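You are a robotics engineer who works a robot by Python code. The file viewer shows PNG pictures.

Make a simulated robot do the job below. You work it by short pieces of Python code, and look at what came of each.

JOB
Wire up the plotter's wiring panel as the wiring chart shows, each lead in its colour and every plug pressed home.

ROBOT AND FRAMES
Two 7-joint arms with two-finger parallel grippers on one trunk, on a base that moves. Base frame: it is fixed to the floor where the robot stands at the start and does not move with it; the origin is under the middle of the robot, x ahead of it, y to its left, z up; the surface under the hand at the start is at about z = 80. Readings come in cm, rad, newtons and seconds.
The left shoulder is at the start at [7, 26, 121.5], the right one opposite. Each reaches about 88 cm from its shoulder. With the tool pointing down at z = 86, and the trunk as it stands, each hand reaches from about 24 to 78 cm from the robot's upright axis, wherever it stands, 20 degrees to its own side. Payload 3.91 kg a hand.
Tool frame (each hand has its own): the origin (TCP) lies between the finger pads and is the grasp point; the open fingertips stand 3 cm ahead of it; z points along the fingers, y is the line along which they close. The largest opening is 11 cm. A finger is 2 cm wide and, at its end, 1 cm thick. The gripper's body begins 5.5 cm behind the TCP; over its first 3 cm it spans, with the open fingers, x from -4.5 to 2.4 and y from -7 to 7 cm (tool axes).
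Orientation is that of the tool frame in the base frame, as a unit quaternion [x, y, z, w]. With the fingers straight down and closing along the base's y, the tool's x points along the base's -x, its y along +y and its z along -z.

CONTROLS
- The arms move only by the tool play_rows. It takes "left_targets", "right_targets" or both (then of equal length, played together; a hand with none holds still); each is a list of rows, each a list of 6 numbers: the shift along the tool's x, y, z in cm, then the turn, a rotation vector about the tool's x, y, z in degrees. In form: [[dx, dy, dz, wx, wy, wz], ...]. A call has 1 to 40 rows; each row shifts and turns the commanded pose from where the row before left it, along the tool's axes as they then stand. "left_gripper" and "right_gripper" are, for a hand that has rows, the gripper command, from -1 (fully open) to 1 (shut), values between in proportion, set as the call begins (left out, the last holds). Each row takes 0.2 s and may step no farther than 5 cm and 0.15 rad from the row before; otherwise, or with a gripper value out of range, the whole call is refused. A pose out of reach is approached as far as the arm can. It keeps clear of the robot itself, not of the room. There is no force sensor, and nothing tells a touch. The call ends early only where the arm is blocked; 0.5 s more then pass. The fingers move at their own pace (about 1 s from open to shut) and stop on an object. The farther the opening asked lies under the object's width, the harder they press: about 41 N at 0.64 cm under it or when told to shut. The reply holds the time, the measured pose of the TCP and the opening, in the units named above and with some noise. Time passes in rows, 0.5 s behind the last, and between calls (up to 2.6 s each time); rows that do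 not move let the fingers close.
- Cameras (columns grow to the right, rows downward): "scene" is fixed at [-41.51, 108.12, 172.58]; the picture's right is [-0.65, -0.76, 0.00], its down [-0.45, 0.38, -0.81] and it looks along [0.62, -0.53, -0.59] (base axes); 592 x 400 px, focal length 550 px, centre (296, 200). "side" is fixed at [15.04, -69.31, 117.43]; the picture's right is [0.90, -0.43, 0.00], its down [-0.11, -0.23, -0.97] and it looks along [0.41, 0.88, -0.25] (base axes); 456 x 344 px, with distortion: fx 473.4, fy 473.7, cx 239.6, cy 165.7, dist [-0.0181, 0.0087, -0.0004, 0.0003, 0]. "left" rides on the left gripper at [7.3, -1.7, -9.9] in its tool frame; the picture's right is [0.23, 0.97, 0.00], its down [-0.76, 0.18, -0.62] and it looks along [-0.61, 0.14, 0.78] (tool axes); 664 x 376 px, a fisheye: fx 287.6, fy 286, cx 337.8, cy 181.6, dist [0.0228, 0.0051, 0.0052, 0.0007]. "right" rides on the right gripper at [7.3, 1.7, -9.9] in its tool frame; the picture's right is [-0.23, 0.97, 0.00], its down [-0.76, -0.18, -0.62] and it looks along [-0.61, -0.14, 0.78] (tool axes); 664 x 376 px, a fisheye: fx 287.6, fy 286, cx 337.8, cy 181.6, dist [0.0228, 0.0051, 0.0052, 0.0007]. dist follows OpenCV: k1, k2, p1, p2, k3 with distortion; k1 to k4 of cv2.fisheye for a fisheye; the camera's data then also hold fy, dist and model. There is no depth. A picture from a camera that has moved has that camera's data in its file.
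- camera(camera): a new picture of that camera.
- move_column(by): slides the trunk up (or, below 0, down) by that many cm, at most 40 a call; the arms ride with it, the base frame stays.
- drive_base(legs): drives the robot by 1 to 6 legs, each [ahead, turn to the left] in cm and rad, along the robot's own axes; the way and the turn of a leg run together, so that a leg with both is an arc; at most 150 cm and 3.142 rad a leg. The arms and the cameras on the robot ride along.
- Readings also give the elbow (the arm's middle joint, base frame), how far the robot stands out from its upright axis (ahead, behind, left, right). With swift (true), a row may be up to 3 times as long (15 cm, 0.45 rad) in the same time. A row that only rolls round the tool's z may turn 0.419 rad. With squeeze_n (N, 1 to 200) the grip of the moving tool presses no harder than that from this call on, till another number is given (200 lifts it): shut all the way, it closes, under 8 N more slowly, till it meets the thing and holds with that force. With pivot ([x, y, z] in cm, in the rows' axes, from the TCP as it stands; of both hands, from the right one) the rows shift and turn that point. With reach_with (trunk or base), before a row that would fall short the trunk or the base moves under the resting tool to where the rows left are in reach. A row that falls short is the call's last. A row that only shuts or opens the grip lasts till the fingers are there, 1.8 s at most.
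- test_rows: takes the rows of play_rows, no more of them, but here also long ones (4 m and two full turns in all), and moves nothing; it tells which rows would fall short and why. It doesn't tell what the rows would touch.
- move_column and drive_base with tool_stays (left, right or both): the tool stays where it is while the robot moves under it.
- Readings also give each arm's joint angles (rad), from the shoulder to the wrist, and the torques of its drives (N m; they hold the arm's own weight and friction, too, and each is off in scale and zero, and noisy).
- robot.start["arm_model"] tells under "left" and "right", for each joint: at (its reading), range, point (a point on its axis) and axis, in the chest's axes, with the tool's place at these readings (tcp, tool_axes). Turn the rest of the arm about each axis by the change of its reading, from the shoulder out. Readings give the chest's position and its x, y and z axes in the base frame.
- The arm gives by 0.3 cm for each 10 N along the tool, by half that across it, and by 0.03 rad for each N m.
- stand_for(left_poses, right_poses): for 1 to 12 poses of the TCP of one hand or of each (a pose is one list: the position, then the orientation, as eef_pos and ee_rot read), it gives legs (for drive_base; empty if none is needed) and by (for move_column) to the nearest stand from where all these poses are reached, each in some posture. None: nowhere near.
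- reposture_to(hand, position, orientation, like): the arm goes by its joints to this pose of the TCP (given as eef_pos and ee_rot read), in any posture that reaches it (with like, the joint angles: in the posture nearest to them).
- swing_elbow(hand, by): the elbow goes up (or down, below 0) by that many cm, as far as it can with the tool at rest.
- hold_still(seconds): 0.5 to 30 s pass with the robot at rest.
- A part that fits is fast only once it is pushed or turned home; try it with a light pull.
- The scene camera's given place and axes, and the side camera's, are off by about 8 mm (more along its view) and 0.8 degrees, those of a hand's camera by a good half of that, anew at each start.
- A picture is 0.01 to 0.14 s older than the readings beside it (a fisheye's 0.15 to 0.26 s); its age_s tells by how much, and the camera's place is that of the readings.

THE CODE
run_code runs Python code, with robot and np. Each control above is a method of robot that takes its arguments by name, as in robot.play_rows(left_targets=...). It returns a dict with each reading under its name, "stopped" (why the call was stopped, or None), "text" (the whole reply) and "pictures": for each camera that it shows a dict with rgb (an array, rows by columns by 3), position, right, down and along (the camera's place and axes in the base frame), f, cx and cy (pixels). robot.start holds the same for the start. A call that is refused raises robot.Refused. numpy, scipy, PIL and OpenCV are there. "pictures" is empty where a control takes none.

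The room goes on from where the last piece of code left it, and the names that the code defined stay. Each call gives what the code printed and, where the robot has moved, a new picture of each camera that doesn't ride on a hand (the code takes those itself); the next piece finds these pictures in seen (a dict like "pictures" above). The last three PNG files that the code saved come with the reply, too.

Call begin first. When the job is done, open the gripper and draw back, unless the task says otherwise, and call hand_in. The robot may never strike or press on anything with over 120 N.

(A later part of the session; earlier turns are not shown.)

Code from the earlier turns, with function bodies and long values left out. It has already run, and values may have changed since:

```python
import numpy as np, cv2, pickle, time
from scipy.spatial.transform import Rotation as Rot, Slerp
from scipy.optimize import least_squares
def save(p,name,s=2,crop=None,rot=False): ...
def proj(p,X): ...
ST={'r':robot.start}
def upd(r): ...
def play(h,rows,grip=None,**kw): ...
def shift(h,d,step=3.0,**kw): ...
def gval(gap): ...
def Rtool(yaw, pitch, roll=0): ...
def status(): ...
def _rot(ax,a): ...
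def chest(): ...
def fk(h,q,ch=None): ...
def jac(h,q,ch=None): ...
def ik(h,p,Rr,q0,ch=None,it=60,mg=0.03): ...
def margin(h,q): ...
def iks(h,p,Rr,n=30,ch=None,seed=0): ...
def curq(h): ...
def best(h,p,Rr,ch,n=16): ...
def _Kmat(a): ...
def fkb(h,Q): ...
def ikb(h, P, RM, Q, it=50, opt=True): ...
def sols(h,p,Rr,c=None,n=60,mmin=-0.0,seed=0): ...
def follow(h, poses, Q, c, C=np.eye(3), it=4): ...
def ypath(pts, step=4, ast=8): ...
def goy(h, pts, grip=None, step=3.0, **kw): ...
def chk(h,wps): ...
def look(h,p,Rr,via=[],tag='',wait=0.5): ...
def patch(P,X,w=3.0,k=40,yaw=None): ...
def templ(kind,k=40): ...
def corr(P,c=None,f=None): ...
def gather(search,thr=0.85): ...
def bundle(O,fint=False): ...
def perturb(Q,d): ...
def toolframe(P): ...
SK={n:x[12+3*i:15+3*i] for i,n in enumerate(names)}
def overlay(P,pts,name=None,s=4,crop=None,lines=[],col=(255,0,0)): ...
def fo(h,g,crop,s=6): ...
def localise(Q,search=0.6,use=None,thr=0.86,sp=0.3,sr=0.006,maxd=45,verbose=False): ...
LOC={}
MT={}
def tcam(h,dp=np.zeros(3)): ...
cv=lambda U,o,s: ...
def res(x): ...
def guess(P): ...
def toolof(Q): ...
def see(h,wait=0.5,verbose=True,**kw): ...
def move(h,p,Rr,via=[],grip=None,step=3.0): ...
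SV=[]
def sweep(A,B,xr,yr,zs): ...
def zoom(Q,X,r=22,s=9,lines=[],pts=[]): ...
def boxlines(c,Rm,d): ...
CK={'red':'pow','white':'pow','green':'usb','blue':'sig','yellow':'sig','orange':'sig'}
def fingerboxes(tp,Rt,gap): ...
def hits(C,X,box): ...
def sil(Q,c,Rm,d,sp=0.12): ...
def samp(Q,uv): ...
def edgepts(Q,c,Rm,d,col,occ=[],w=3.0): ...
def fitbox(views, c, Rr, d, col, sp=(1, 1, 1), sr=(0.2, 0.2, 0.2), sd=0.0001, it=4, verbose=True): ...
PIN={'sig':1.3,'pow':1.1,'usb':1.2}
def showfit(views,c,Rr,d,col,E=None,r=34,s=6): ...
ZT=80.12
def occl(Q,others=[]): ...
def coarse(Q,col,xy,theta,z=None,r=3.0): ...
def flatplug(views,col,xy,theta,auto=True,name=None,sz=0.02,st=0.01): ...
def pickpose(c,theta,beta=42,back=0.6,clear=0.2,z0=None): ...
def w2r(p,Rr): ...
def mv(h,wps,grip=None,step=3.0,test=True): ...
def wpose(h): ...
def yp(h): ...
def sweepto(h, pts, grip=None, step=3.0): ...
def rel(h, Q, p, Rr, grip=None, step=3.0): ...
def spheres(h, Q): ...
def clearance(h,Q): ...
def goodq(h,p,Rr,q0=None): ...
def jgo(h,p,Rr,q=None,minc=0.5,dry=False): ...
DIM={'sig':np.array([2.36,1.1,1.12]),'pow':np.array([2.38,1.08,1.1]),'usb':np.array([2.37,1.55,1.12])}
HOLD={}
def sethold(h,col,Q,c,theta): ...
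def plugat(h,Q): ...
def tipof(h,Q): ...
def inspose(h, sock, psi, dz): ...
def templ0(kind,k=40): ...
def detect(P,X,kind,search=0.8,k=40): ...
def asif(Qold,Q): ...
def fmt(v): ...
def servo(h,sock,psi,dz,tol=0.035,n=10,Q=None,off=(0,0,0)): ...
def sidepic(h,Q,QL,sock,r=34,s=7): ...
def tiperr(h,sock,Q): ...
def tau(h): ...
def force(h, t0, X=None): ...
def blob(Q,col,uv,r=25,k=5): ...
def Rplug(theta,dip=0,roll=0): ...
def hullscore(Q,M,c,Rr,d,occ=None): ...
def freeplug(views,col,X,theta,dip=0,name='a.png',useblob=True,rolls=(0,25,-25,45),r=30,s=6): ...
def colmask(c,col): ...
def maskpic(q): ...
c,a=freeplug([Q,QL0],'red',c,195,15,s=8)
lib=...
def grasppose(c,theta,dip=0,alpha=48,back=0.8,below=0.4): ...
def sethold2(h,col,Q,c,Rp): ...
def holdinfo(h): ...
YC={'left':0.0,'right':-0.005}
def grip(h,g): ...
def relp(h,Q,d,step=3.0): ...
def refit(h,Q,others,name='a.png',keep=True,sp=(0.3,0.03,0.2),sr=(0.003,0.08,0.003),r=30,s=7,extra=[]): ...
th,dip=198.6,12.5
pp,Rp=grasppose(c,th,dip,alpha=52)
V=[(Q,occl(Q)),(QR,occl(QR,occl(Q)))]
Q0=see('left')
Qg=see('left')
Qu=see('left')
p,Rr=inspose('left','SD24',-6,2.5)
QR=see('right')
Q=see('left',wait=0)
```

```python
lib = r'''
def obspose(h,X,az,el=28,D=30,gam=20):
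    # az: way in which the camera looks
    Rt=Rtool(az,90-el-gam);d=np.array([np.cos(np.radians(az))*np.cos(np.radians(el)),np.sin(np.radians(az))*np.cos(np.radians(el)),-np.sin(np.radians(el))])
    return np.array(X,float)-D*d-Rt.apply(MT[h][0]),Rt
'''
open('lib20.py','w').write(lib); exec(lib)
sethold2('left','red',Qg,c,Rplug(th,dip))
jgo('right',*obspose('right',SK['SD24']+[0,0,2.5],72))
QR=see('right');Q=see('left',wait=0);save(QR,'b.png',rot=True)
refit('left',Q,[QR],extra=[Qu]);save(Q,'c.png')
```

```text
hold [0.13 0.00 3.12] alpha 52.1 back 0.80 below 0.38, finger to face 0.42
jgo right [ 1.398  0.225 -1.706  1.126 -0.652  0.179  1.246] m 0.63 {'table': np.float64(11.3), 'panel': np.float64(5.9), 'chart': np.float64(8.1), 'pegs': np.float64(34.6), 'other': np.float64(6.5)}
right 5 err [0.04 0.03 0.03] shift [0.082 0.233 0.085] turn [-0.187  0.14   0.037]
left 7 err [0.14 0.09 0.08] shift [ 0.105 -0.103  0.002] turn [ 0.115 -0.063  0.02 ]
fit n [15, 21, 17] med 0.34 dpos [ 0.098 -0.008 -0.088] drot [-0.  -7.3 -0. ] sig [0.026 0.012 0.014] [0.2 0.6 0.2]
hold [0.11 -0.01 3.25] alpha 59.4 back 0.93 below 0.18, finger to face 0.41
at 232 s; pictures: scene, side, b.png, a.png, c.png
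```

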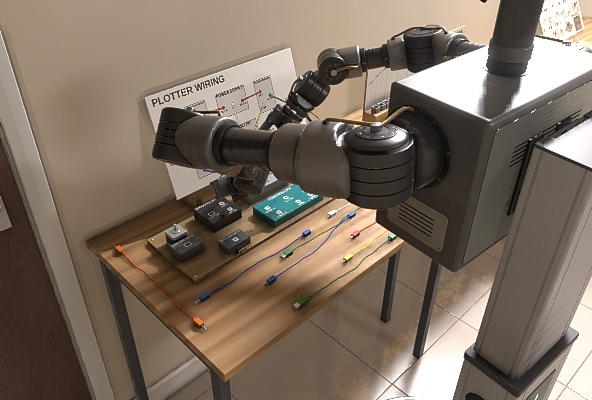

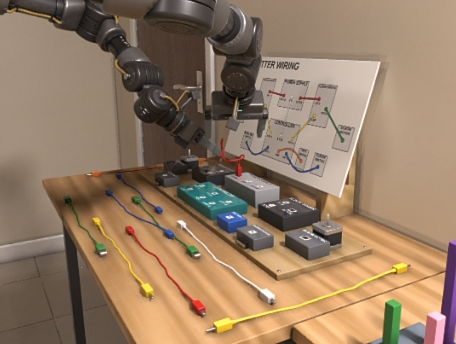

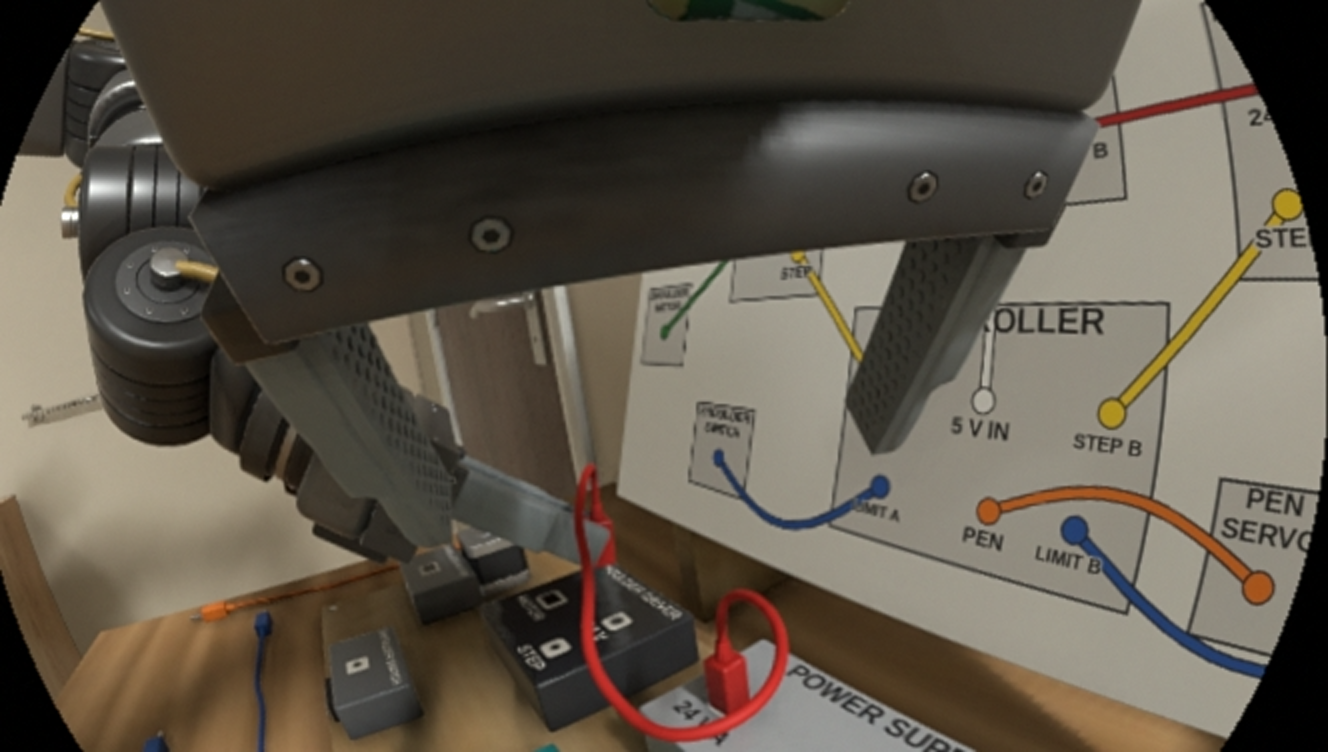

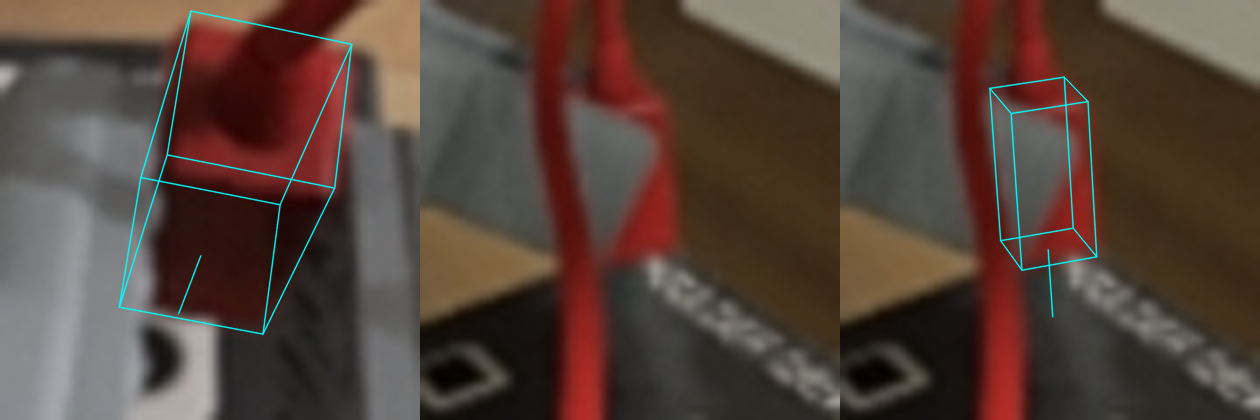

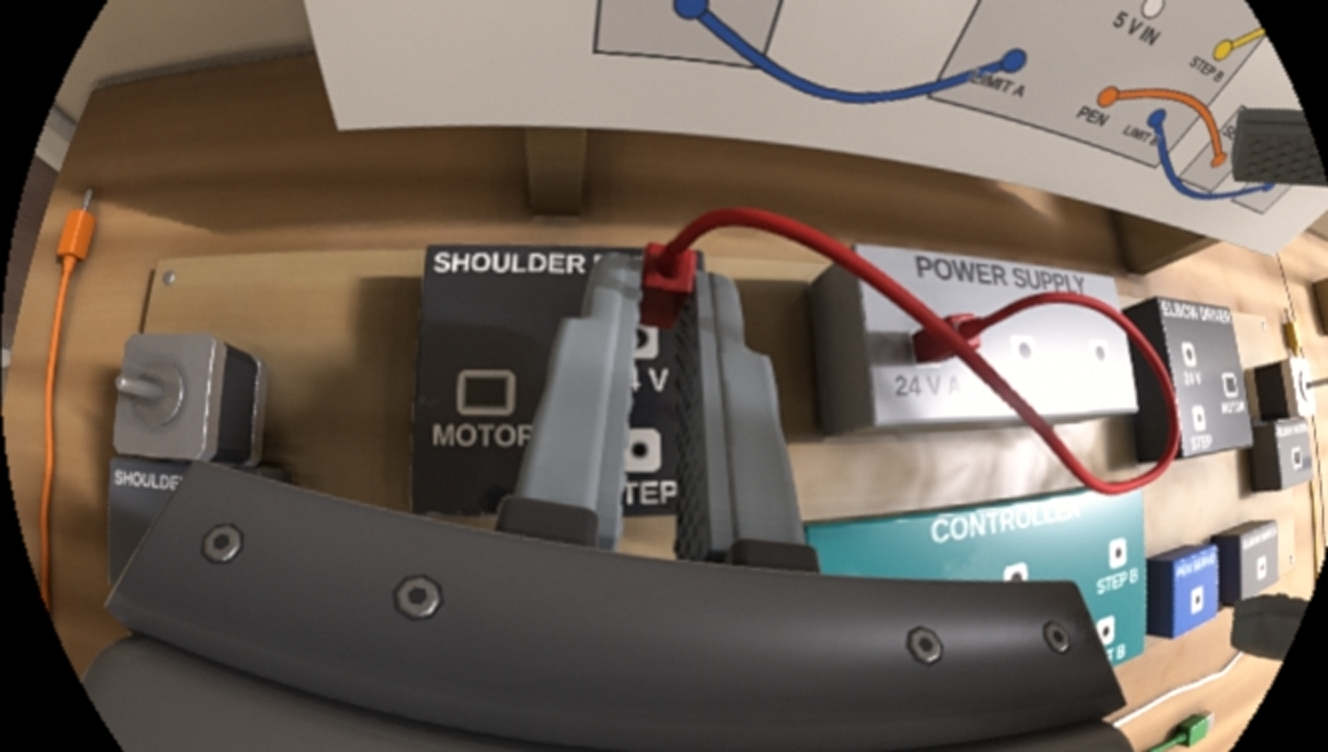

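```python
lib = r'''
def servo(h,sock,psi,dz,tol=0.06,n=8,Q=None,off=(0,0,0),gain=0.6):
    off=np.array(off,float)
    for i in range(n):
        if Q is None or i: Q=see(h,wait=0.5,verbose=False)
        p,Rr=inspose(h,sock,psi,dz);p=p+off;tp,Rt=toolof(Q)
        e=SK[sock]+[0,0,dz]+off-tipof(h,Q);ea=np.degrees((Rr*Rt.inv()).magnitude())
        print(' servo',fmt(e),'%.1f deg'%ea,Q['nobs'])
        if Q['nobs']<2: raise Exception('too few sockets seen')
        if np.hypot(*e[:2])<tol and abs(e[2])<0.15 and ea<0.8: return Q
        if i==n-1: break
        if ea>0.45: rel(h,Q,p,Rr,step=1.5)
        else: rel(h,Q,tp+e*(1 if np.linalg.norm(e)>0.25 else gain),Rt,step=1.5)
    return Q
def press(h,sock,Q,off=(0,0,0),fmax=24):
    t0=tau(h);ST['t0']=t0;L=PIN[CK[HOLD[h]['col']]];off=np.array(off,float);F=np.zeros(3);last=9
    for i in range(14):
        e=tiperr(h,sock,Q)-off
        if e[2]>-0.2: d=[-0.5*e[0],-0.5*e[1],-0.25 if e[2]<0.4 else -0.3]
        else: d=[0.012*np.clip(F[0],-8,8),0.012*np.clip(F[1],-8,8),-0.3]
        relp(h,Q,d);Q=see(h,verbose=False);F=force(h,t0);e=tiperr(h,sock,Q)
        print(' press',fmt(e),'F',F.round(1),ST['r'][h+'_finger_gap'],Q['nobs'])
        if e[2]>-0.17 and F[2]>7.5: print('NOT IN');return Q,False
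        if F[2]>fmax or (e[2]<-L+0.15 and F[2]>19 and abs(e[2]-last)<0.04): return Q,e[2]<-L+0.25
        last=e[2]
    return Q,False
def pulltest(h,sock,Q,fp=-4):
    z0=tiperr(h,sock,Q)[2]
    for i in range(6):
        F=force(h,ST['t0'])
        if F[2]<fp: break
        relp(h,Q,[0.012*F[0],0.012*F[1],float(np.clip((F[2]-fp+1)*0.028,0.1,0.55))]);Q=see(h,verbose=False)
        print(' pull',fmt(tiperr(h,sock,Q)),'F',force(h,ST['t0']).round(1))
        if tiperr(h,sock,Q)[2]>z0+0.15: print('CAME OUT');return Q,False
    relp(h,Q,[0,0,-0.15]);return Q,True
'''
open('lib21.py','w').write(lib); exec(lib)
Q=servo('left','SD24',-6,1.2,tol=0.2)
Q=servo('left','SD24',-6,0.35,Q=Q)
QR=see('right',wait=0)
refit('left',Q,[QR],extra=[],keep=False,name='b.png')
save(sidepic('left',Q,QR,'SD24'),'a.png',1);status()
```

```text
servo [0.31 -0.00 -1.32] 7.6 deg 6
 servo [-0.07 -0.04 0.07] 0.4 deg 8
 servo [-0.07 -0.04 -0.78] 0.4 deg 8
 servo [0.02 0.03 -0.02] 0.3 deg 8
right 3 err [0.02 0.02 0.01] shift [-0.051  0.209  0.015] turn [-0.008  0.036 -0.065]
fit n [15, 21] med 0.27 dpos [-0.057 -0.002  0.017] drot [-0.   0.5 -0. ] sig [0.024 0.013 0.015] [0.2 0.9 0.2]
left [60.61 44.46 88.65] z [ 0.857 -0.092 -0.507] x [ 0.504 -0.048  0.862] gap 1.07 q [1.36, 0.358, -2.316, 1.525, 0.087, -0.981, -1.0] elb [36.95, 66.38, 120.96]
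right [61.03 30.01 98.64] z [ 0.21   0.634 -0.744] x [-0.233 -0.707 -0.668] gap 10.99 q [1.408, 0.23, -1.702, 1.14, -0.661, 0.173, 1.257] elb [38.1, -2.23, 123.56]
t 234.7 chest [-5.57, 29.72, 130.5] base [-5.52, 29.78, -0.009]
at 235 s; pictures: scene, side, b.png, a.png
```

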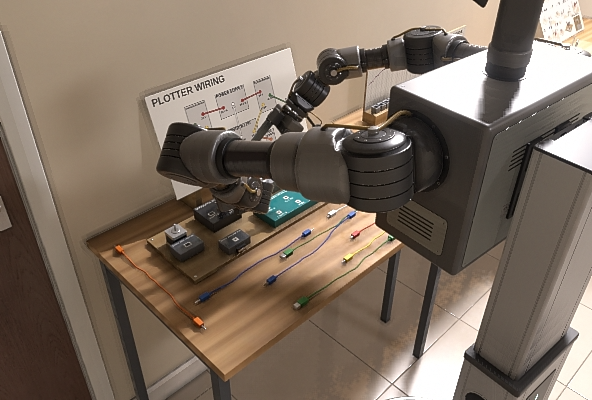

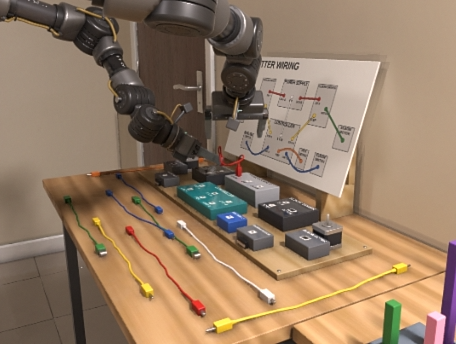

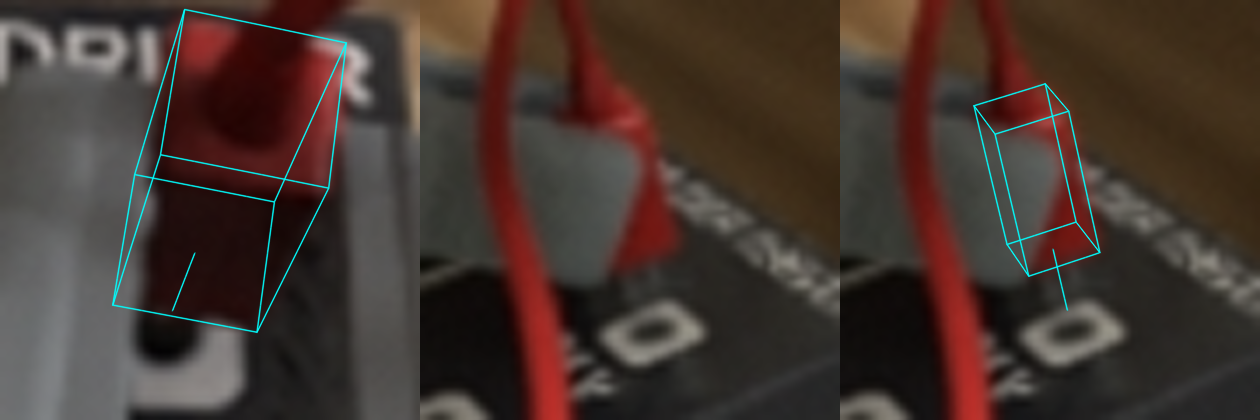

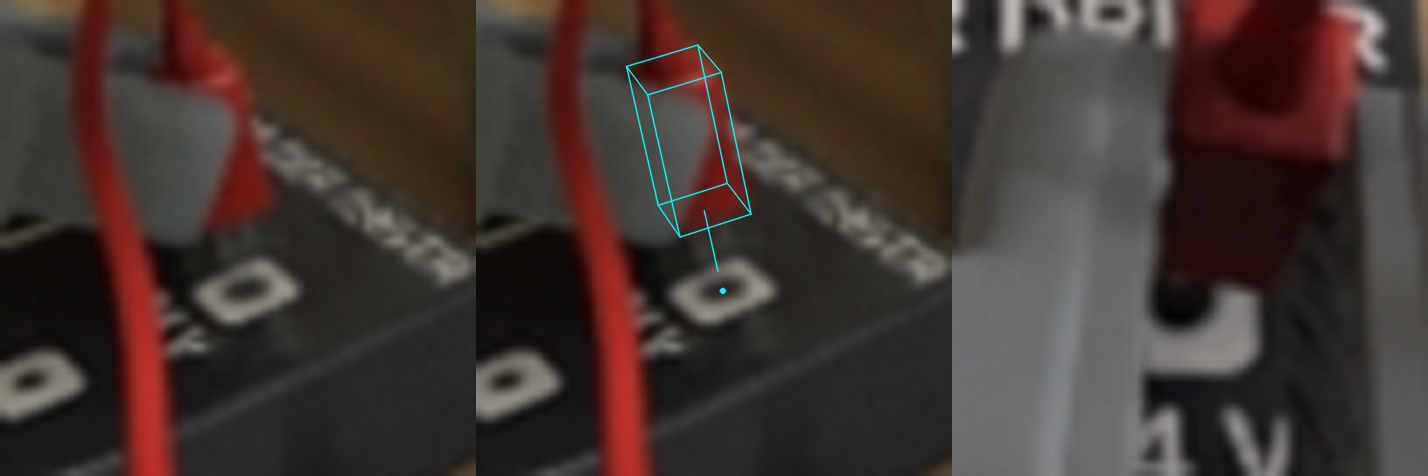

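```python
Q,ok=press('left','SD24',Q)
QR=see('right',wait=0);save(sidepic('left',Q,QR,'SD24'),'a.png',1)
if ok: Q,ok=pulltest('left','SD24',Q)
print(ok)
```

```text
press [0.01 -0.02 0.13] F [-0.4  0.2  0.4] 1.07 9
 press [-0.02 0.04 -0.07] F [-0.4  0.3  0.5] 1.07 6
 press [-0.03 -0.02 -0.34] F [ 1.1 -0.6  1.5] 1.07 9
 press [-0.03 -0.02 -0.48] F [1.6 0.3 4.4] 1.07 8
 press [-0.03 -0.02 -0.61] F [1.1 0.3 6.6] 1.07 9
 press [-0.02 -0.03 -0.75] F [ 0.5  0.3 11. ] 1.07 7
 press [-0.01 -0.02 -1.13] F [1.9 0.6 8. ] 1.07 8
 press [-0.00 -0.02 -1.13] F [ 1.3  0.8 12.9] 1.07 10
 press [0.00 -0.03 -1.13] F [ 1.9  1.1 18.5] 1.07 10
 press [0.02 -0.03 -1.13] F [ 1.   0.3 23.4] 1.07 10
right 1 err [0.] shift [-0.041  0.068  0.088] turn [0.076 0.006 0.031]
 pull [0.01 -0.03 -1.13] F [-1.5  0.7 17. ]
 pull [0.01 -0.03 -1.14] F [0.9 0.9 4.8]
 pull [0.00 -0.03 -1.14] F [-1.6 -0.4  0.2]
 pull [0.00 -0.03 -1.14] F [-0.4 -0.3 -3.1]
 pull [-0.00 -0.03 -1.14] F [ 1.1 -1.5 -7.8]
True
at 250 s; pictures: scene, side, a.png
```

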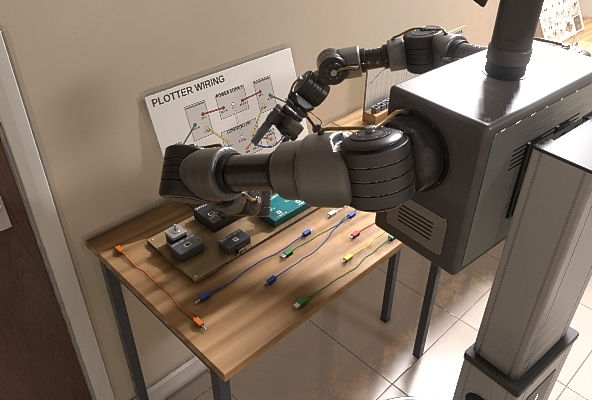

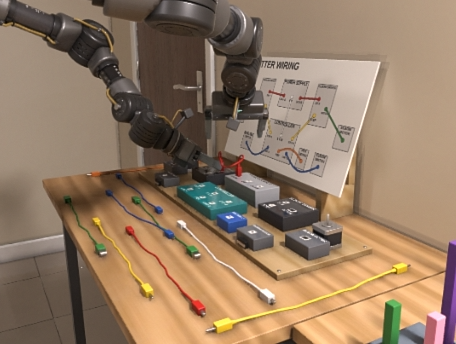

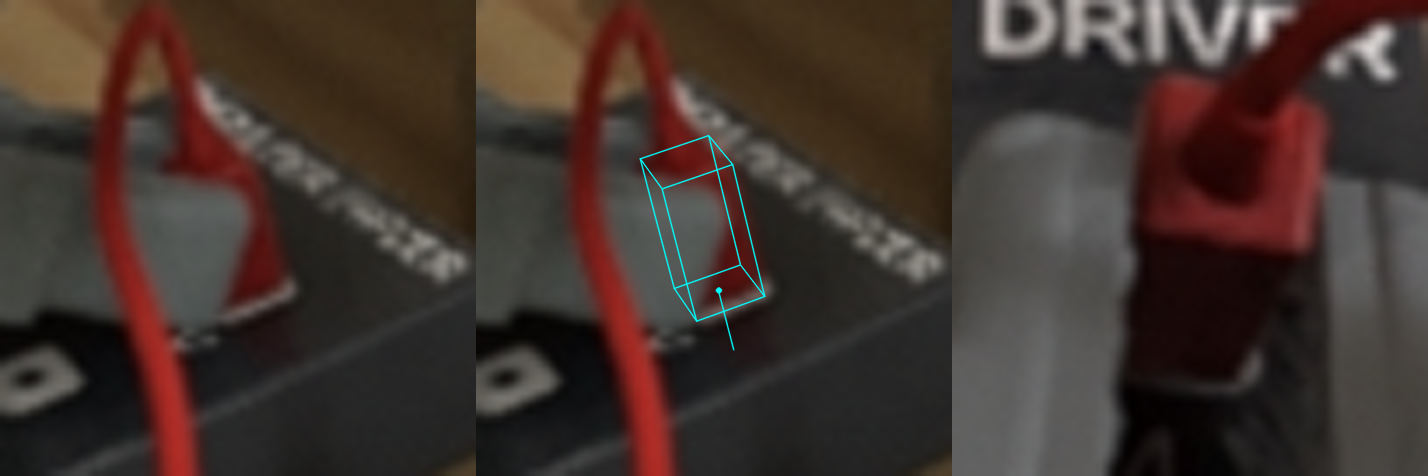

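```python
lib = r'''
def release(h,back=6,up=6,g=2.2):
    grip(h,HOLD[h].get('open',g));play(h,[[0,0,-back/3,0,0,0]]*3);shift(h,[0,0,up]);HOLD.pop(h,None)
'''
open('lib22.py','w').write(lib); exec(lib)
release('left')
jgo('right',[52,14,99],Rtool(170,-30))
grip('left',11)
mv('left',[([56,42,99],Rtool(176,-40))])
Q=see('left');QR=see('right',wait=0);save(Q,'a.png');save(QR,'b.png')
save(robot.camera(camera='side')['pictures']['side'],'c.png',4,(140,120,380,300))
```

```text
jgo right [ 1.754  0.238 -2.159  1.833 -1.086 -0.479  0.167] m 0.38 {'table': np.float64(13.3), 'panel': np.float64(7.9), 'chart': np.float64(8.0), 'pegs': np.float64(34.4), 'other': np.float64(9.7)}
left 9 err [0.26 0.13 0.12] shift [-0.006  0.114 -0.011] turn [-0.088 -0.027 -0.031]
right 11 err [0.14 0.08 0.06] shift [-0.059  0.056  0.056] turn [-0.013  0.     0.144]
at 258 s; pictures: scene, side, a.png, b.png, c.png
```

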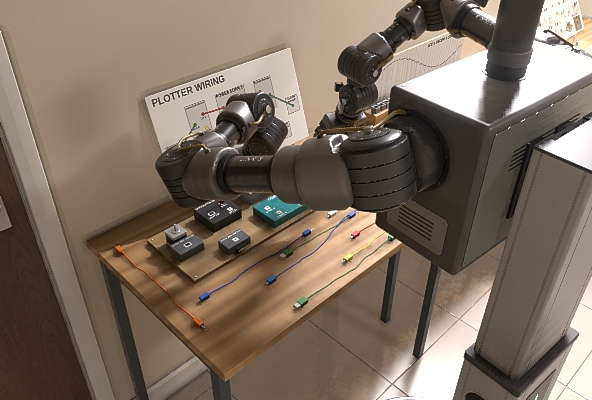

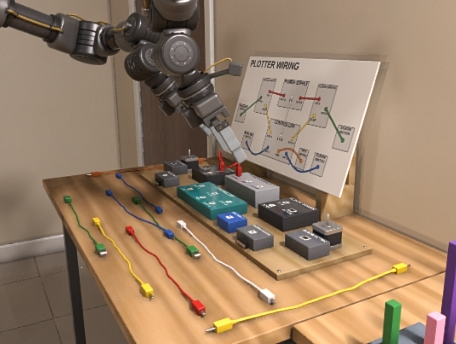

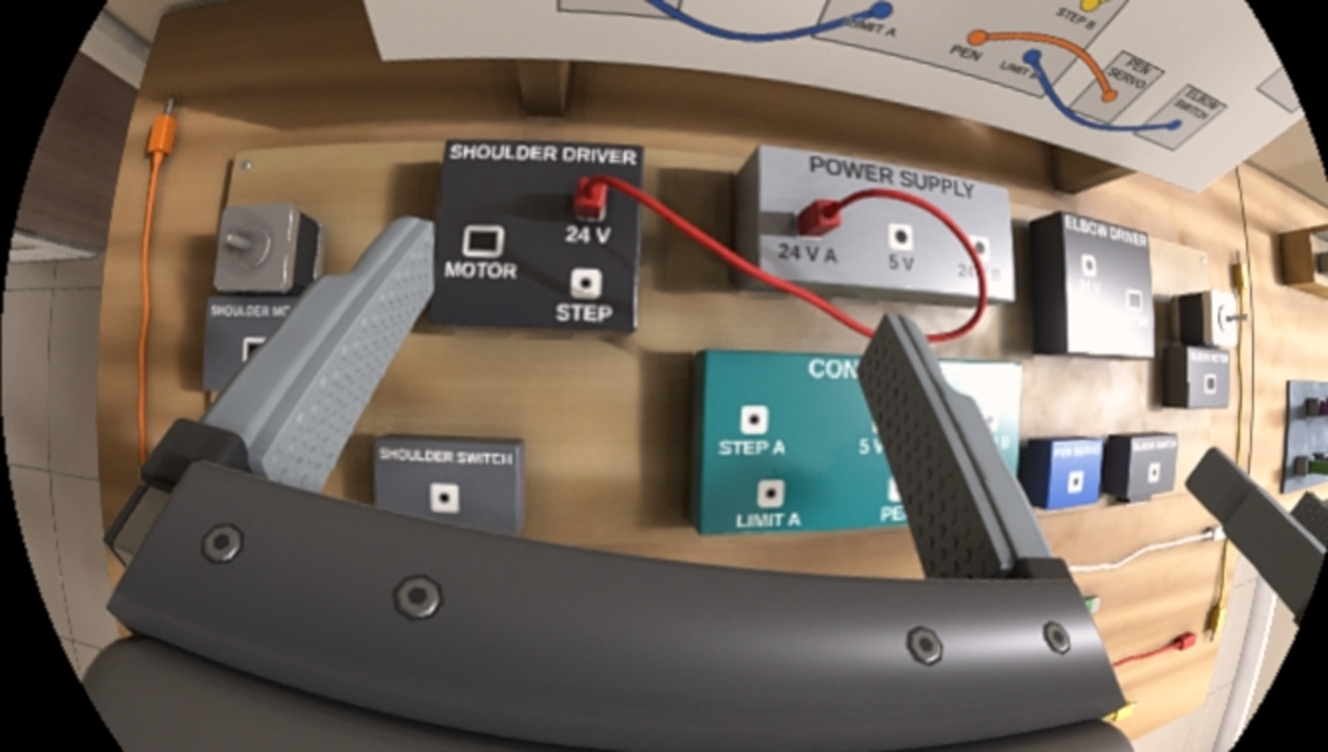

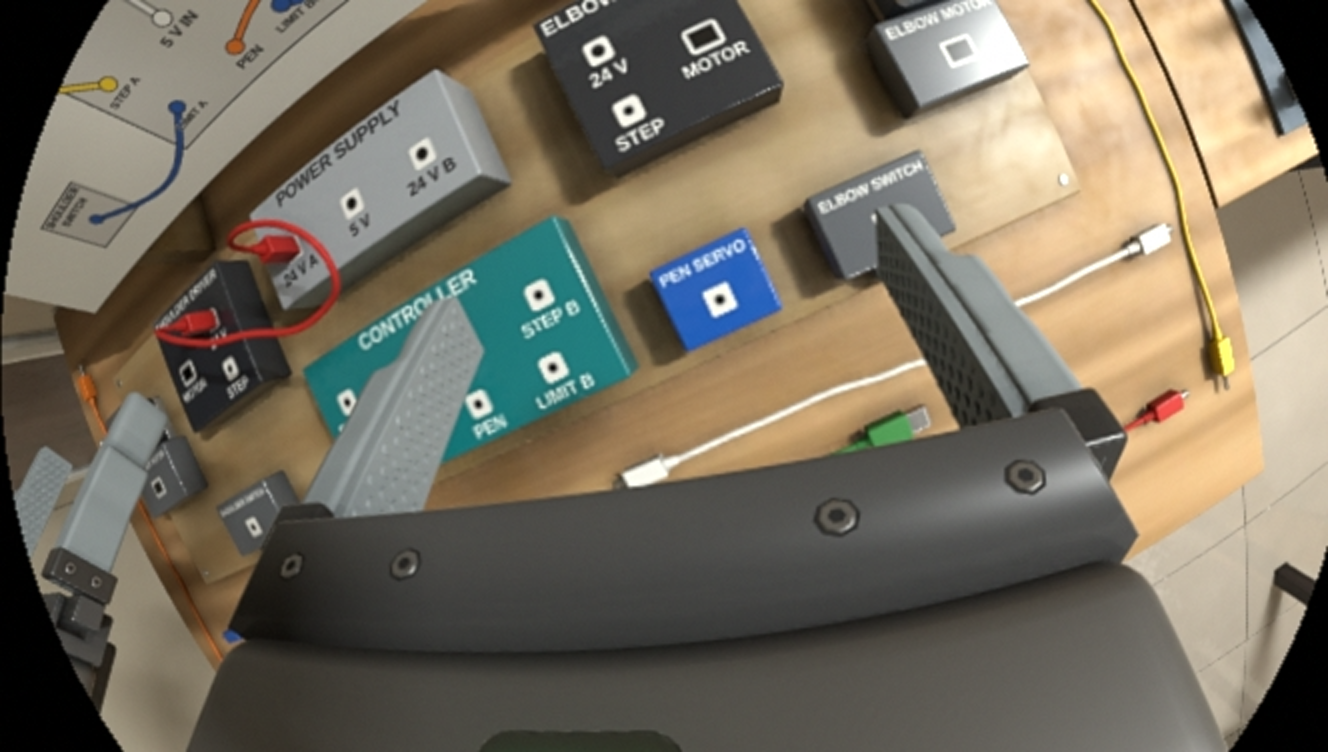

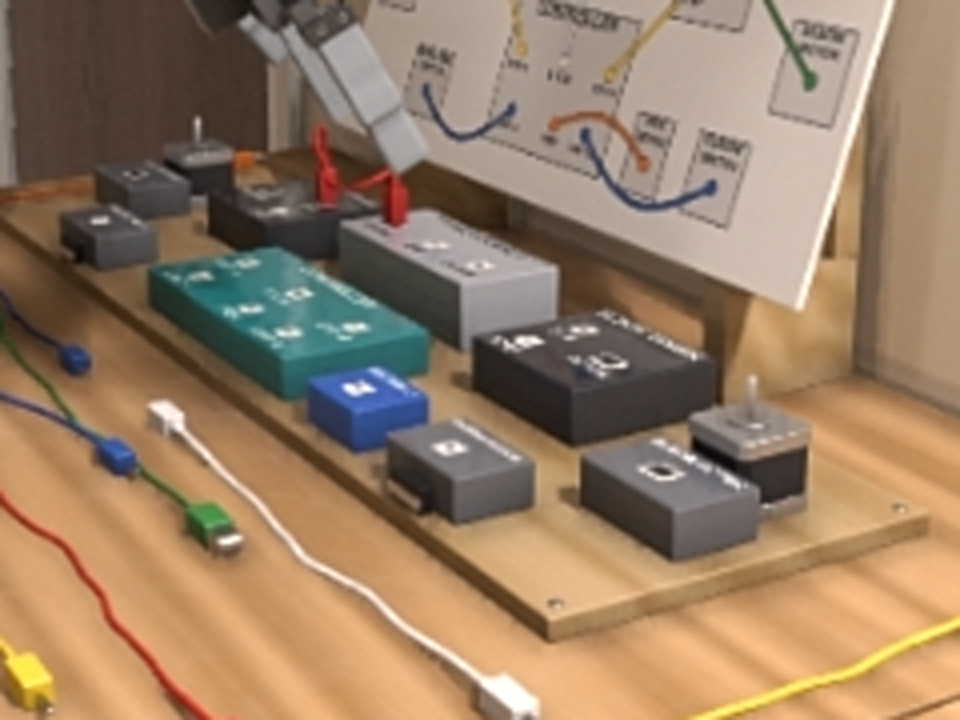

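```python
lib = r'''
def lastview(h): return [q for i,q in sorted(LOC.items()) if q['cam']==h][-1]
def hoverplug(h,col,c,ang,views,alpha=48,gap=None,back=0.85,below=0.4,up=9,hov=3.0,free=False,via=[],name='a.png'):
    th,dip,roll=ang;gap=gap or (2.9 if col=='green' else 2.4)
    pp,Rp=grasppose(c,th,dip,alpha,back,below)
    grip(h,gap)
    for v in via: jgo(h,*v)
    if up: jgo(h,pp+[0,0,up],Rp)
    mv(h,[(pp+[0,0,hov],Rp)])
    Q=see(h);V=[(q,occl(q)) for q in [Q]+views]
    c2,R2,d,E=fitbox(V,c,Rplug(th,dip,roll),DIM[CK[col]],col,sp=(.3,.3,.25),sr=(.2,.1,.1) if free else (.01,.01,.1),it=4)
    a=R2.as_euler('ZYX',degrees=True);a[0]=th+(a[0]-th+180)%360-180;print('plug',fmt(c2),a.round(1))
    save(showfit(V[:3],c2,R2,d,col,r=36,s=5),name,1)
    ST['G']=dict(h=h,col=col,c=c2,a=a,alpha=alpha,back=back,below=below,Q=Q,gap=gap,free=free);return Q
def takeplug(lift=(0,0,4),name='b.png'):
    G=ST['G'];h=G['h'];c=G['c'];th,dip,roll=G['a'];Q=G['Q']
    pp,Rp=grasppose(c,th,dip if G['free'] else 0,G['alpha'],G['back'],G['below'])
    rel(h,Q,pp+[0,0,1.0],Rp,step=1.2);Q=see(h,verbose=False)
    rel(h,Q,pp,Rp,step=0.6);Q0=see(h,verbose=False);e=toolof(Q0)[0]-pp;print('at grasp',fmt(e))
    if e[2]>0.12: relp(h,Q0,[0,0,-e[2]]);Q0=see(h,verbose=False);print('at grasp',fmt(toolof(Q0)[0]-pp))
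    g=grip(h,0);print('gap',g);Qg=see(h,verbose=False)
    sethold2(h,G['col'],Qg,c,Rplug(th,dip));HOLD[h]['open']=G['gap']-0.2
    if g<0.7: raise Exception('nothing held')
    shift(h,lift,step=1.5);Qu=see(h,verbose=False);HOLD[h]['Qu']=Qu;print('gap',ST['r'][h+'_finger_gap'])
    im=np.hstack([q['rgb'][60:200,255:415][::-1,::-1] for q in(Q0,Qg,Qu)]);save(im,name,3);return Qu
'''
open('lib23.py','w').write(lib); exec(lib)
jgo('left',[48,52,102],Rtool(200,-10))
jgo('right',[36,18,95],Rtool(150,-5))
Qt=see('right');save(Qt,'c.png')
c,th=flatplug([Qt],'red',(33.7,22.3),94)
Q=hoverplug('right','red',c,(th,0,0),[Qt])
```

```text
jgo left [ 1.873  0.456 -2.167  1.879 -1.083 -0.047  0.159] m 0.38 {'table': np.float64(15.6), 'panel': np.float64(10.2), 'chart': np.float64(12.8), 'pegs': np.float64(62.5), 'other': np.float64(11.8)}
jgo right [ 1.718  0.147 -2.158  2.066 -1.064 -0.187  0.793] m 0.40 {'table': np.float64(11.3), 'panel': np.float64(8.2), 'chart': np.float64(18.6), 'pegs': np.float64(36.6), 'other': np.float64(20.4)}
right 6 err [0.24 0.09 0.09] shift [ 0.051 -0.019  0.016] turn [0.025 0.01  0.001]
fit n [58] med 0.07 dpos [0.141 0.039 0.001] drot [-7.8  0.  -2.6] sig [0.015 0.008 0.02 ] [1.4 0.6 0.6]
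plug [33.731 22.31  80.721] theta 94.1 rise 0.2
jgo right [ 1.137  0.722 -1.675  2.029 -0.677 -0.112  0.992] m 0.48 {'table': np.float64(9.0), 'panel': np.float64(12.7), 'chart': np.float64(30.4), 'pegs': np.float64(28.3), 'other': np.float64(21.7)}
right no sockets seen
fit n [55, 57] med 0.23 dpos [-0.034 -0.039  0.066] drot [-7.   6.8 -0.5] sig [0.015 0.005 0.018] [1.1 1.1 0.4]
plug [33.77 22.28 80.79] [93.1  6.7 -7.1]
at 266 s; pictures: scene, side, c.png, a.png
```

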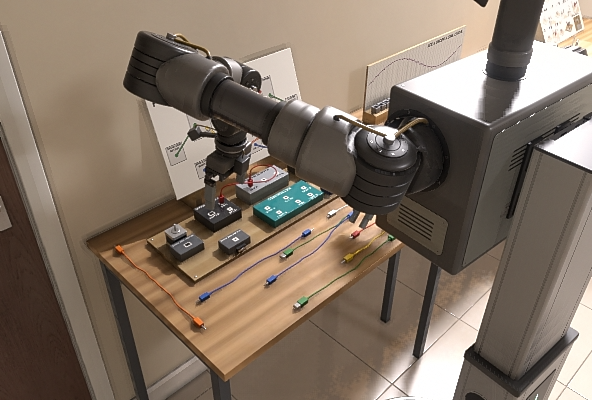

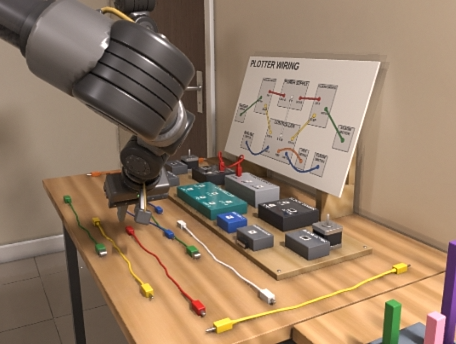

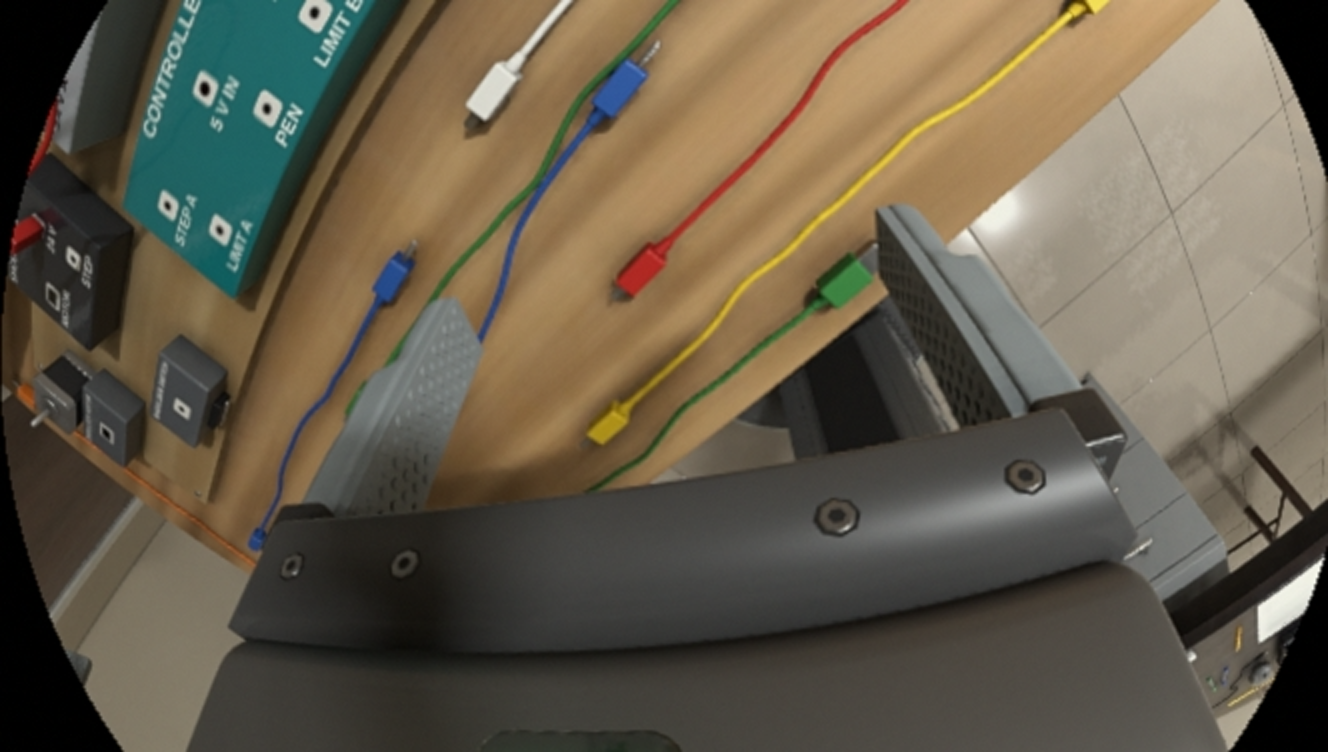

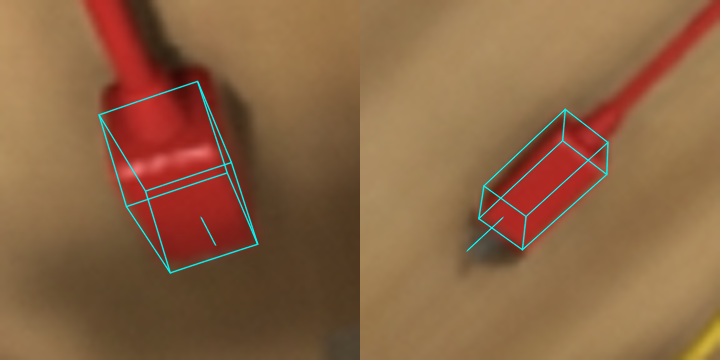

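```python
lib = r'''
from scipy.optimize import minimize
def fitbox(views,c,Rr,d,col,sp=(1,1,1),sr=(.2,.2,.2),sd=1e-4,it=4,verbose=True):
    c0,R0,d0=np.array(c,float),Rr,np.array(d,float);x=np.zeros(9)
    un=lambda x:(c0+R0.apply(x[:3]),(R0*Rot.from_rotvec(x[3:6])).as_matrix(),d0+x[6:])
    for k in range(it+1):
        w=[7,5,3.5,2.75][min(k,3)];sc=[3,1.5,0.8,0.6][min(k,3)]
        E=[edgepts(Q,*un(x),col,occ,w=min(w,max(2.75,0.45*Q['f']/np.linalg.norm(c0-Q['position'])))) for Q,occ in views]
        def f(x):
            c,Rm,d=un(x)
            r=[((proj(Q,c+(U*(d/2-BEV[0]))@Rm.T)-uv)*n).sum(1)+BEV[0]*Q['f']/np.linalg.norm(c+(U*d/2)@Rm.T-Q['position'],axis=1) for (Q,_),(U,uv,n) in zip(views,E) if len(U)]
            r=np.concatenate(r) if r else np.zeros(0);ST['res']=r
            return np.r_[np.sign(r)*sc*np.sqrt(np.log1p((r/sc)**2))/0.7,x[:3]/sp,x[3:6]/sr,x[6:]/sd]
        s=least_squares(f,x,x_scale='jac');x=s.x
    c,Rm,d=un(x);f(x);r=ST['res'];sg=np.sqrt(np.diag(np.linalg.inv(s.jac.T@s.jac)))
    if verbose: print('fit n',[len(e[0]) for e in E],'med %.2f'%(np.median(np.abs(r)) if len(r) else -1),'dpos',fmt(x[:3]),'drot',np.degrees(x[3:6]).round(1),'sig',fmt(sg[:3]),np.degrees(sg[3:6]).round(1))
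    return c,Rot.from_matrix(Rm),d,E
'''
open('lib24.py','w').write(lib); exec(lib)
c,th=flatplug([Qt,SV[1],SV[4]],'red',(33.7,22.3),94,name='b.png')
Q=hoverplug('right','red',c,(th,0,0),[Qt,SV[4]],up=0)
```

```text
fit n [57, 33, 57] med 0.28 dpos [0.13 0.05 0.01] drot [-0.7  0.  -2.9] sig [0.01 0.01 0.02] [0.5 0.6 0.7]
plug [33.724 22.301 80.728] theta 93.8 rise -0.0
right no sockets seen
fit n [57, 57, 56] med 0.36 dpos [-0.03 -0.02 -0.02] drot [-0.8  0.3  0.1] sig [0.02 0.01 0.02] [0.5 0.5 0.5]
plug [33.75 22.28 80.71] [93.9  0.3 -0.8]
at 267 s; pictures: scene, side, b.png, a.png
```

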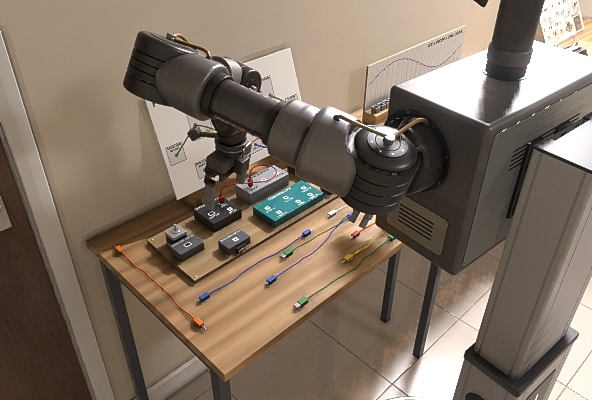

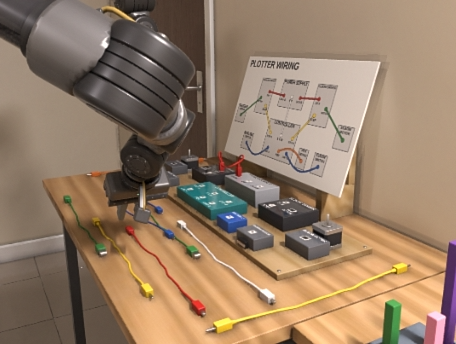

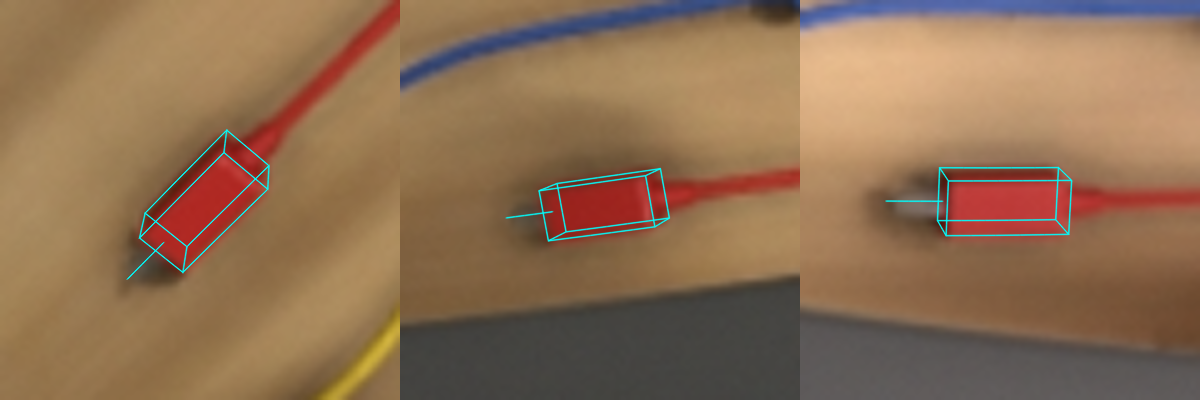

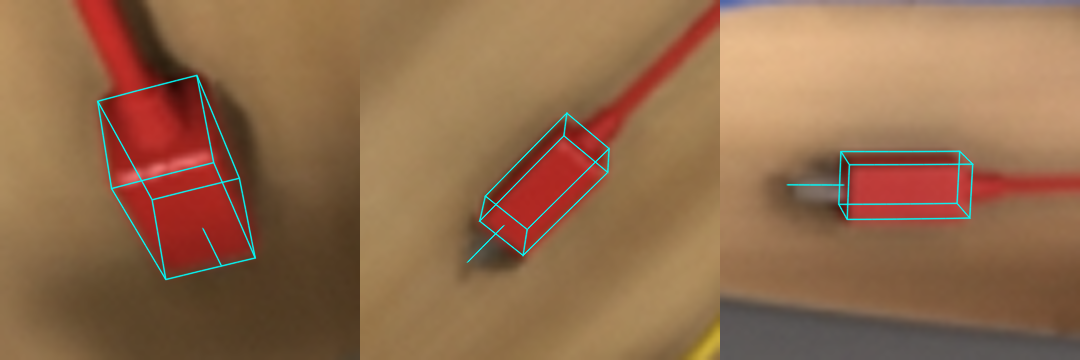

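```python
Qu=takeplug()
sweepto('right',[([36,12,96],110,30),([40,4,106],140,5),([46,12,110],172,-25)],step=2)
upd(robot.hold_still(seconds=1.5));status()
jgo('left',*obspose('left',[46,14,92],275,el=20,D=38))
QL=see('left');save(QL,'c.png',rot=True)
```

```text
at grasp [0.04 -0.03 -0.03]
gap 1.06
hold [0.04 -0.01 3.20] alpha 47.8 back 0.89 below 0.44, finger to face 0.61
gap 1.06
left [ 48.02  52.02 101.93] z [ 0.166  0.055 -0.985] x [0.926 0.333 0.175] gap 11.01 q [1.85, 0.469, -2.121, 1.88, -1.122, -0.061, 0.15] elb [35.87, 69.9, 138.76]
right [ 45.96  12.01 110.02] z [ 0.413 -0.062 -0.909] x [ 0.9   -0.125  0.418] gap 1.06 q [2.014, 0.347, -2.046, 2.138, -1.22, -0.223, 0.302] elb [34.72, -7.28, 144.6]
t 279.1 chest [-5.6, 29.64, 130.4] base [-5.52, 29.78, -0.009]
jgo left [ 1.406  0.747 -1.623  1.919 -0.631  0.122  1.241] m 0.59 {'table': np.float64(16.8), 'panel': np.float64(11.4), 'chart': np.float64(20.6), 'pegs': np.float64(64.2), 'other': np.float64(18.8)}
left 3 err [0.06 0.04 0.02] shift [ 0.152  0.095 -0.096] turn [-0.301 -0.024 -0.181]
at 281 s; pictures: scene, side, b.png, c.png
```

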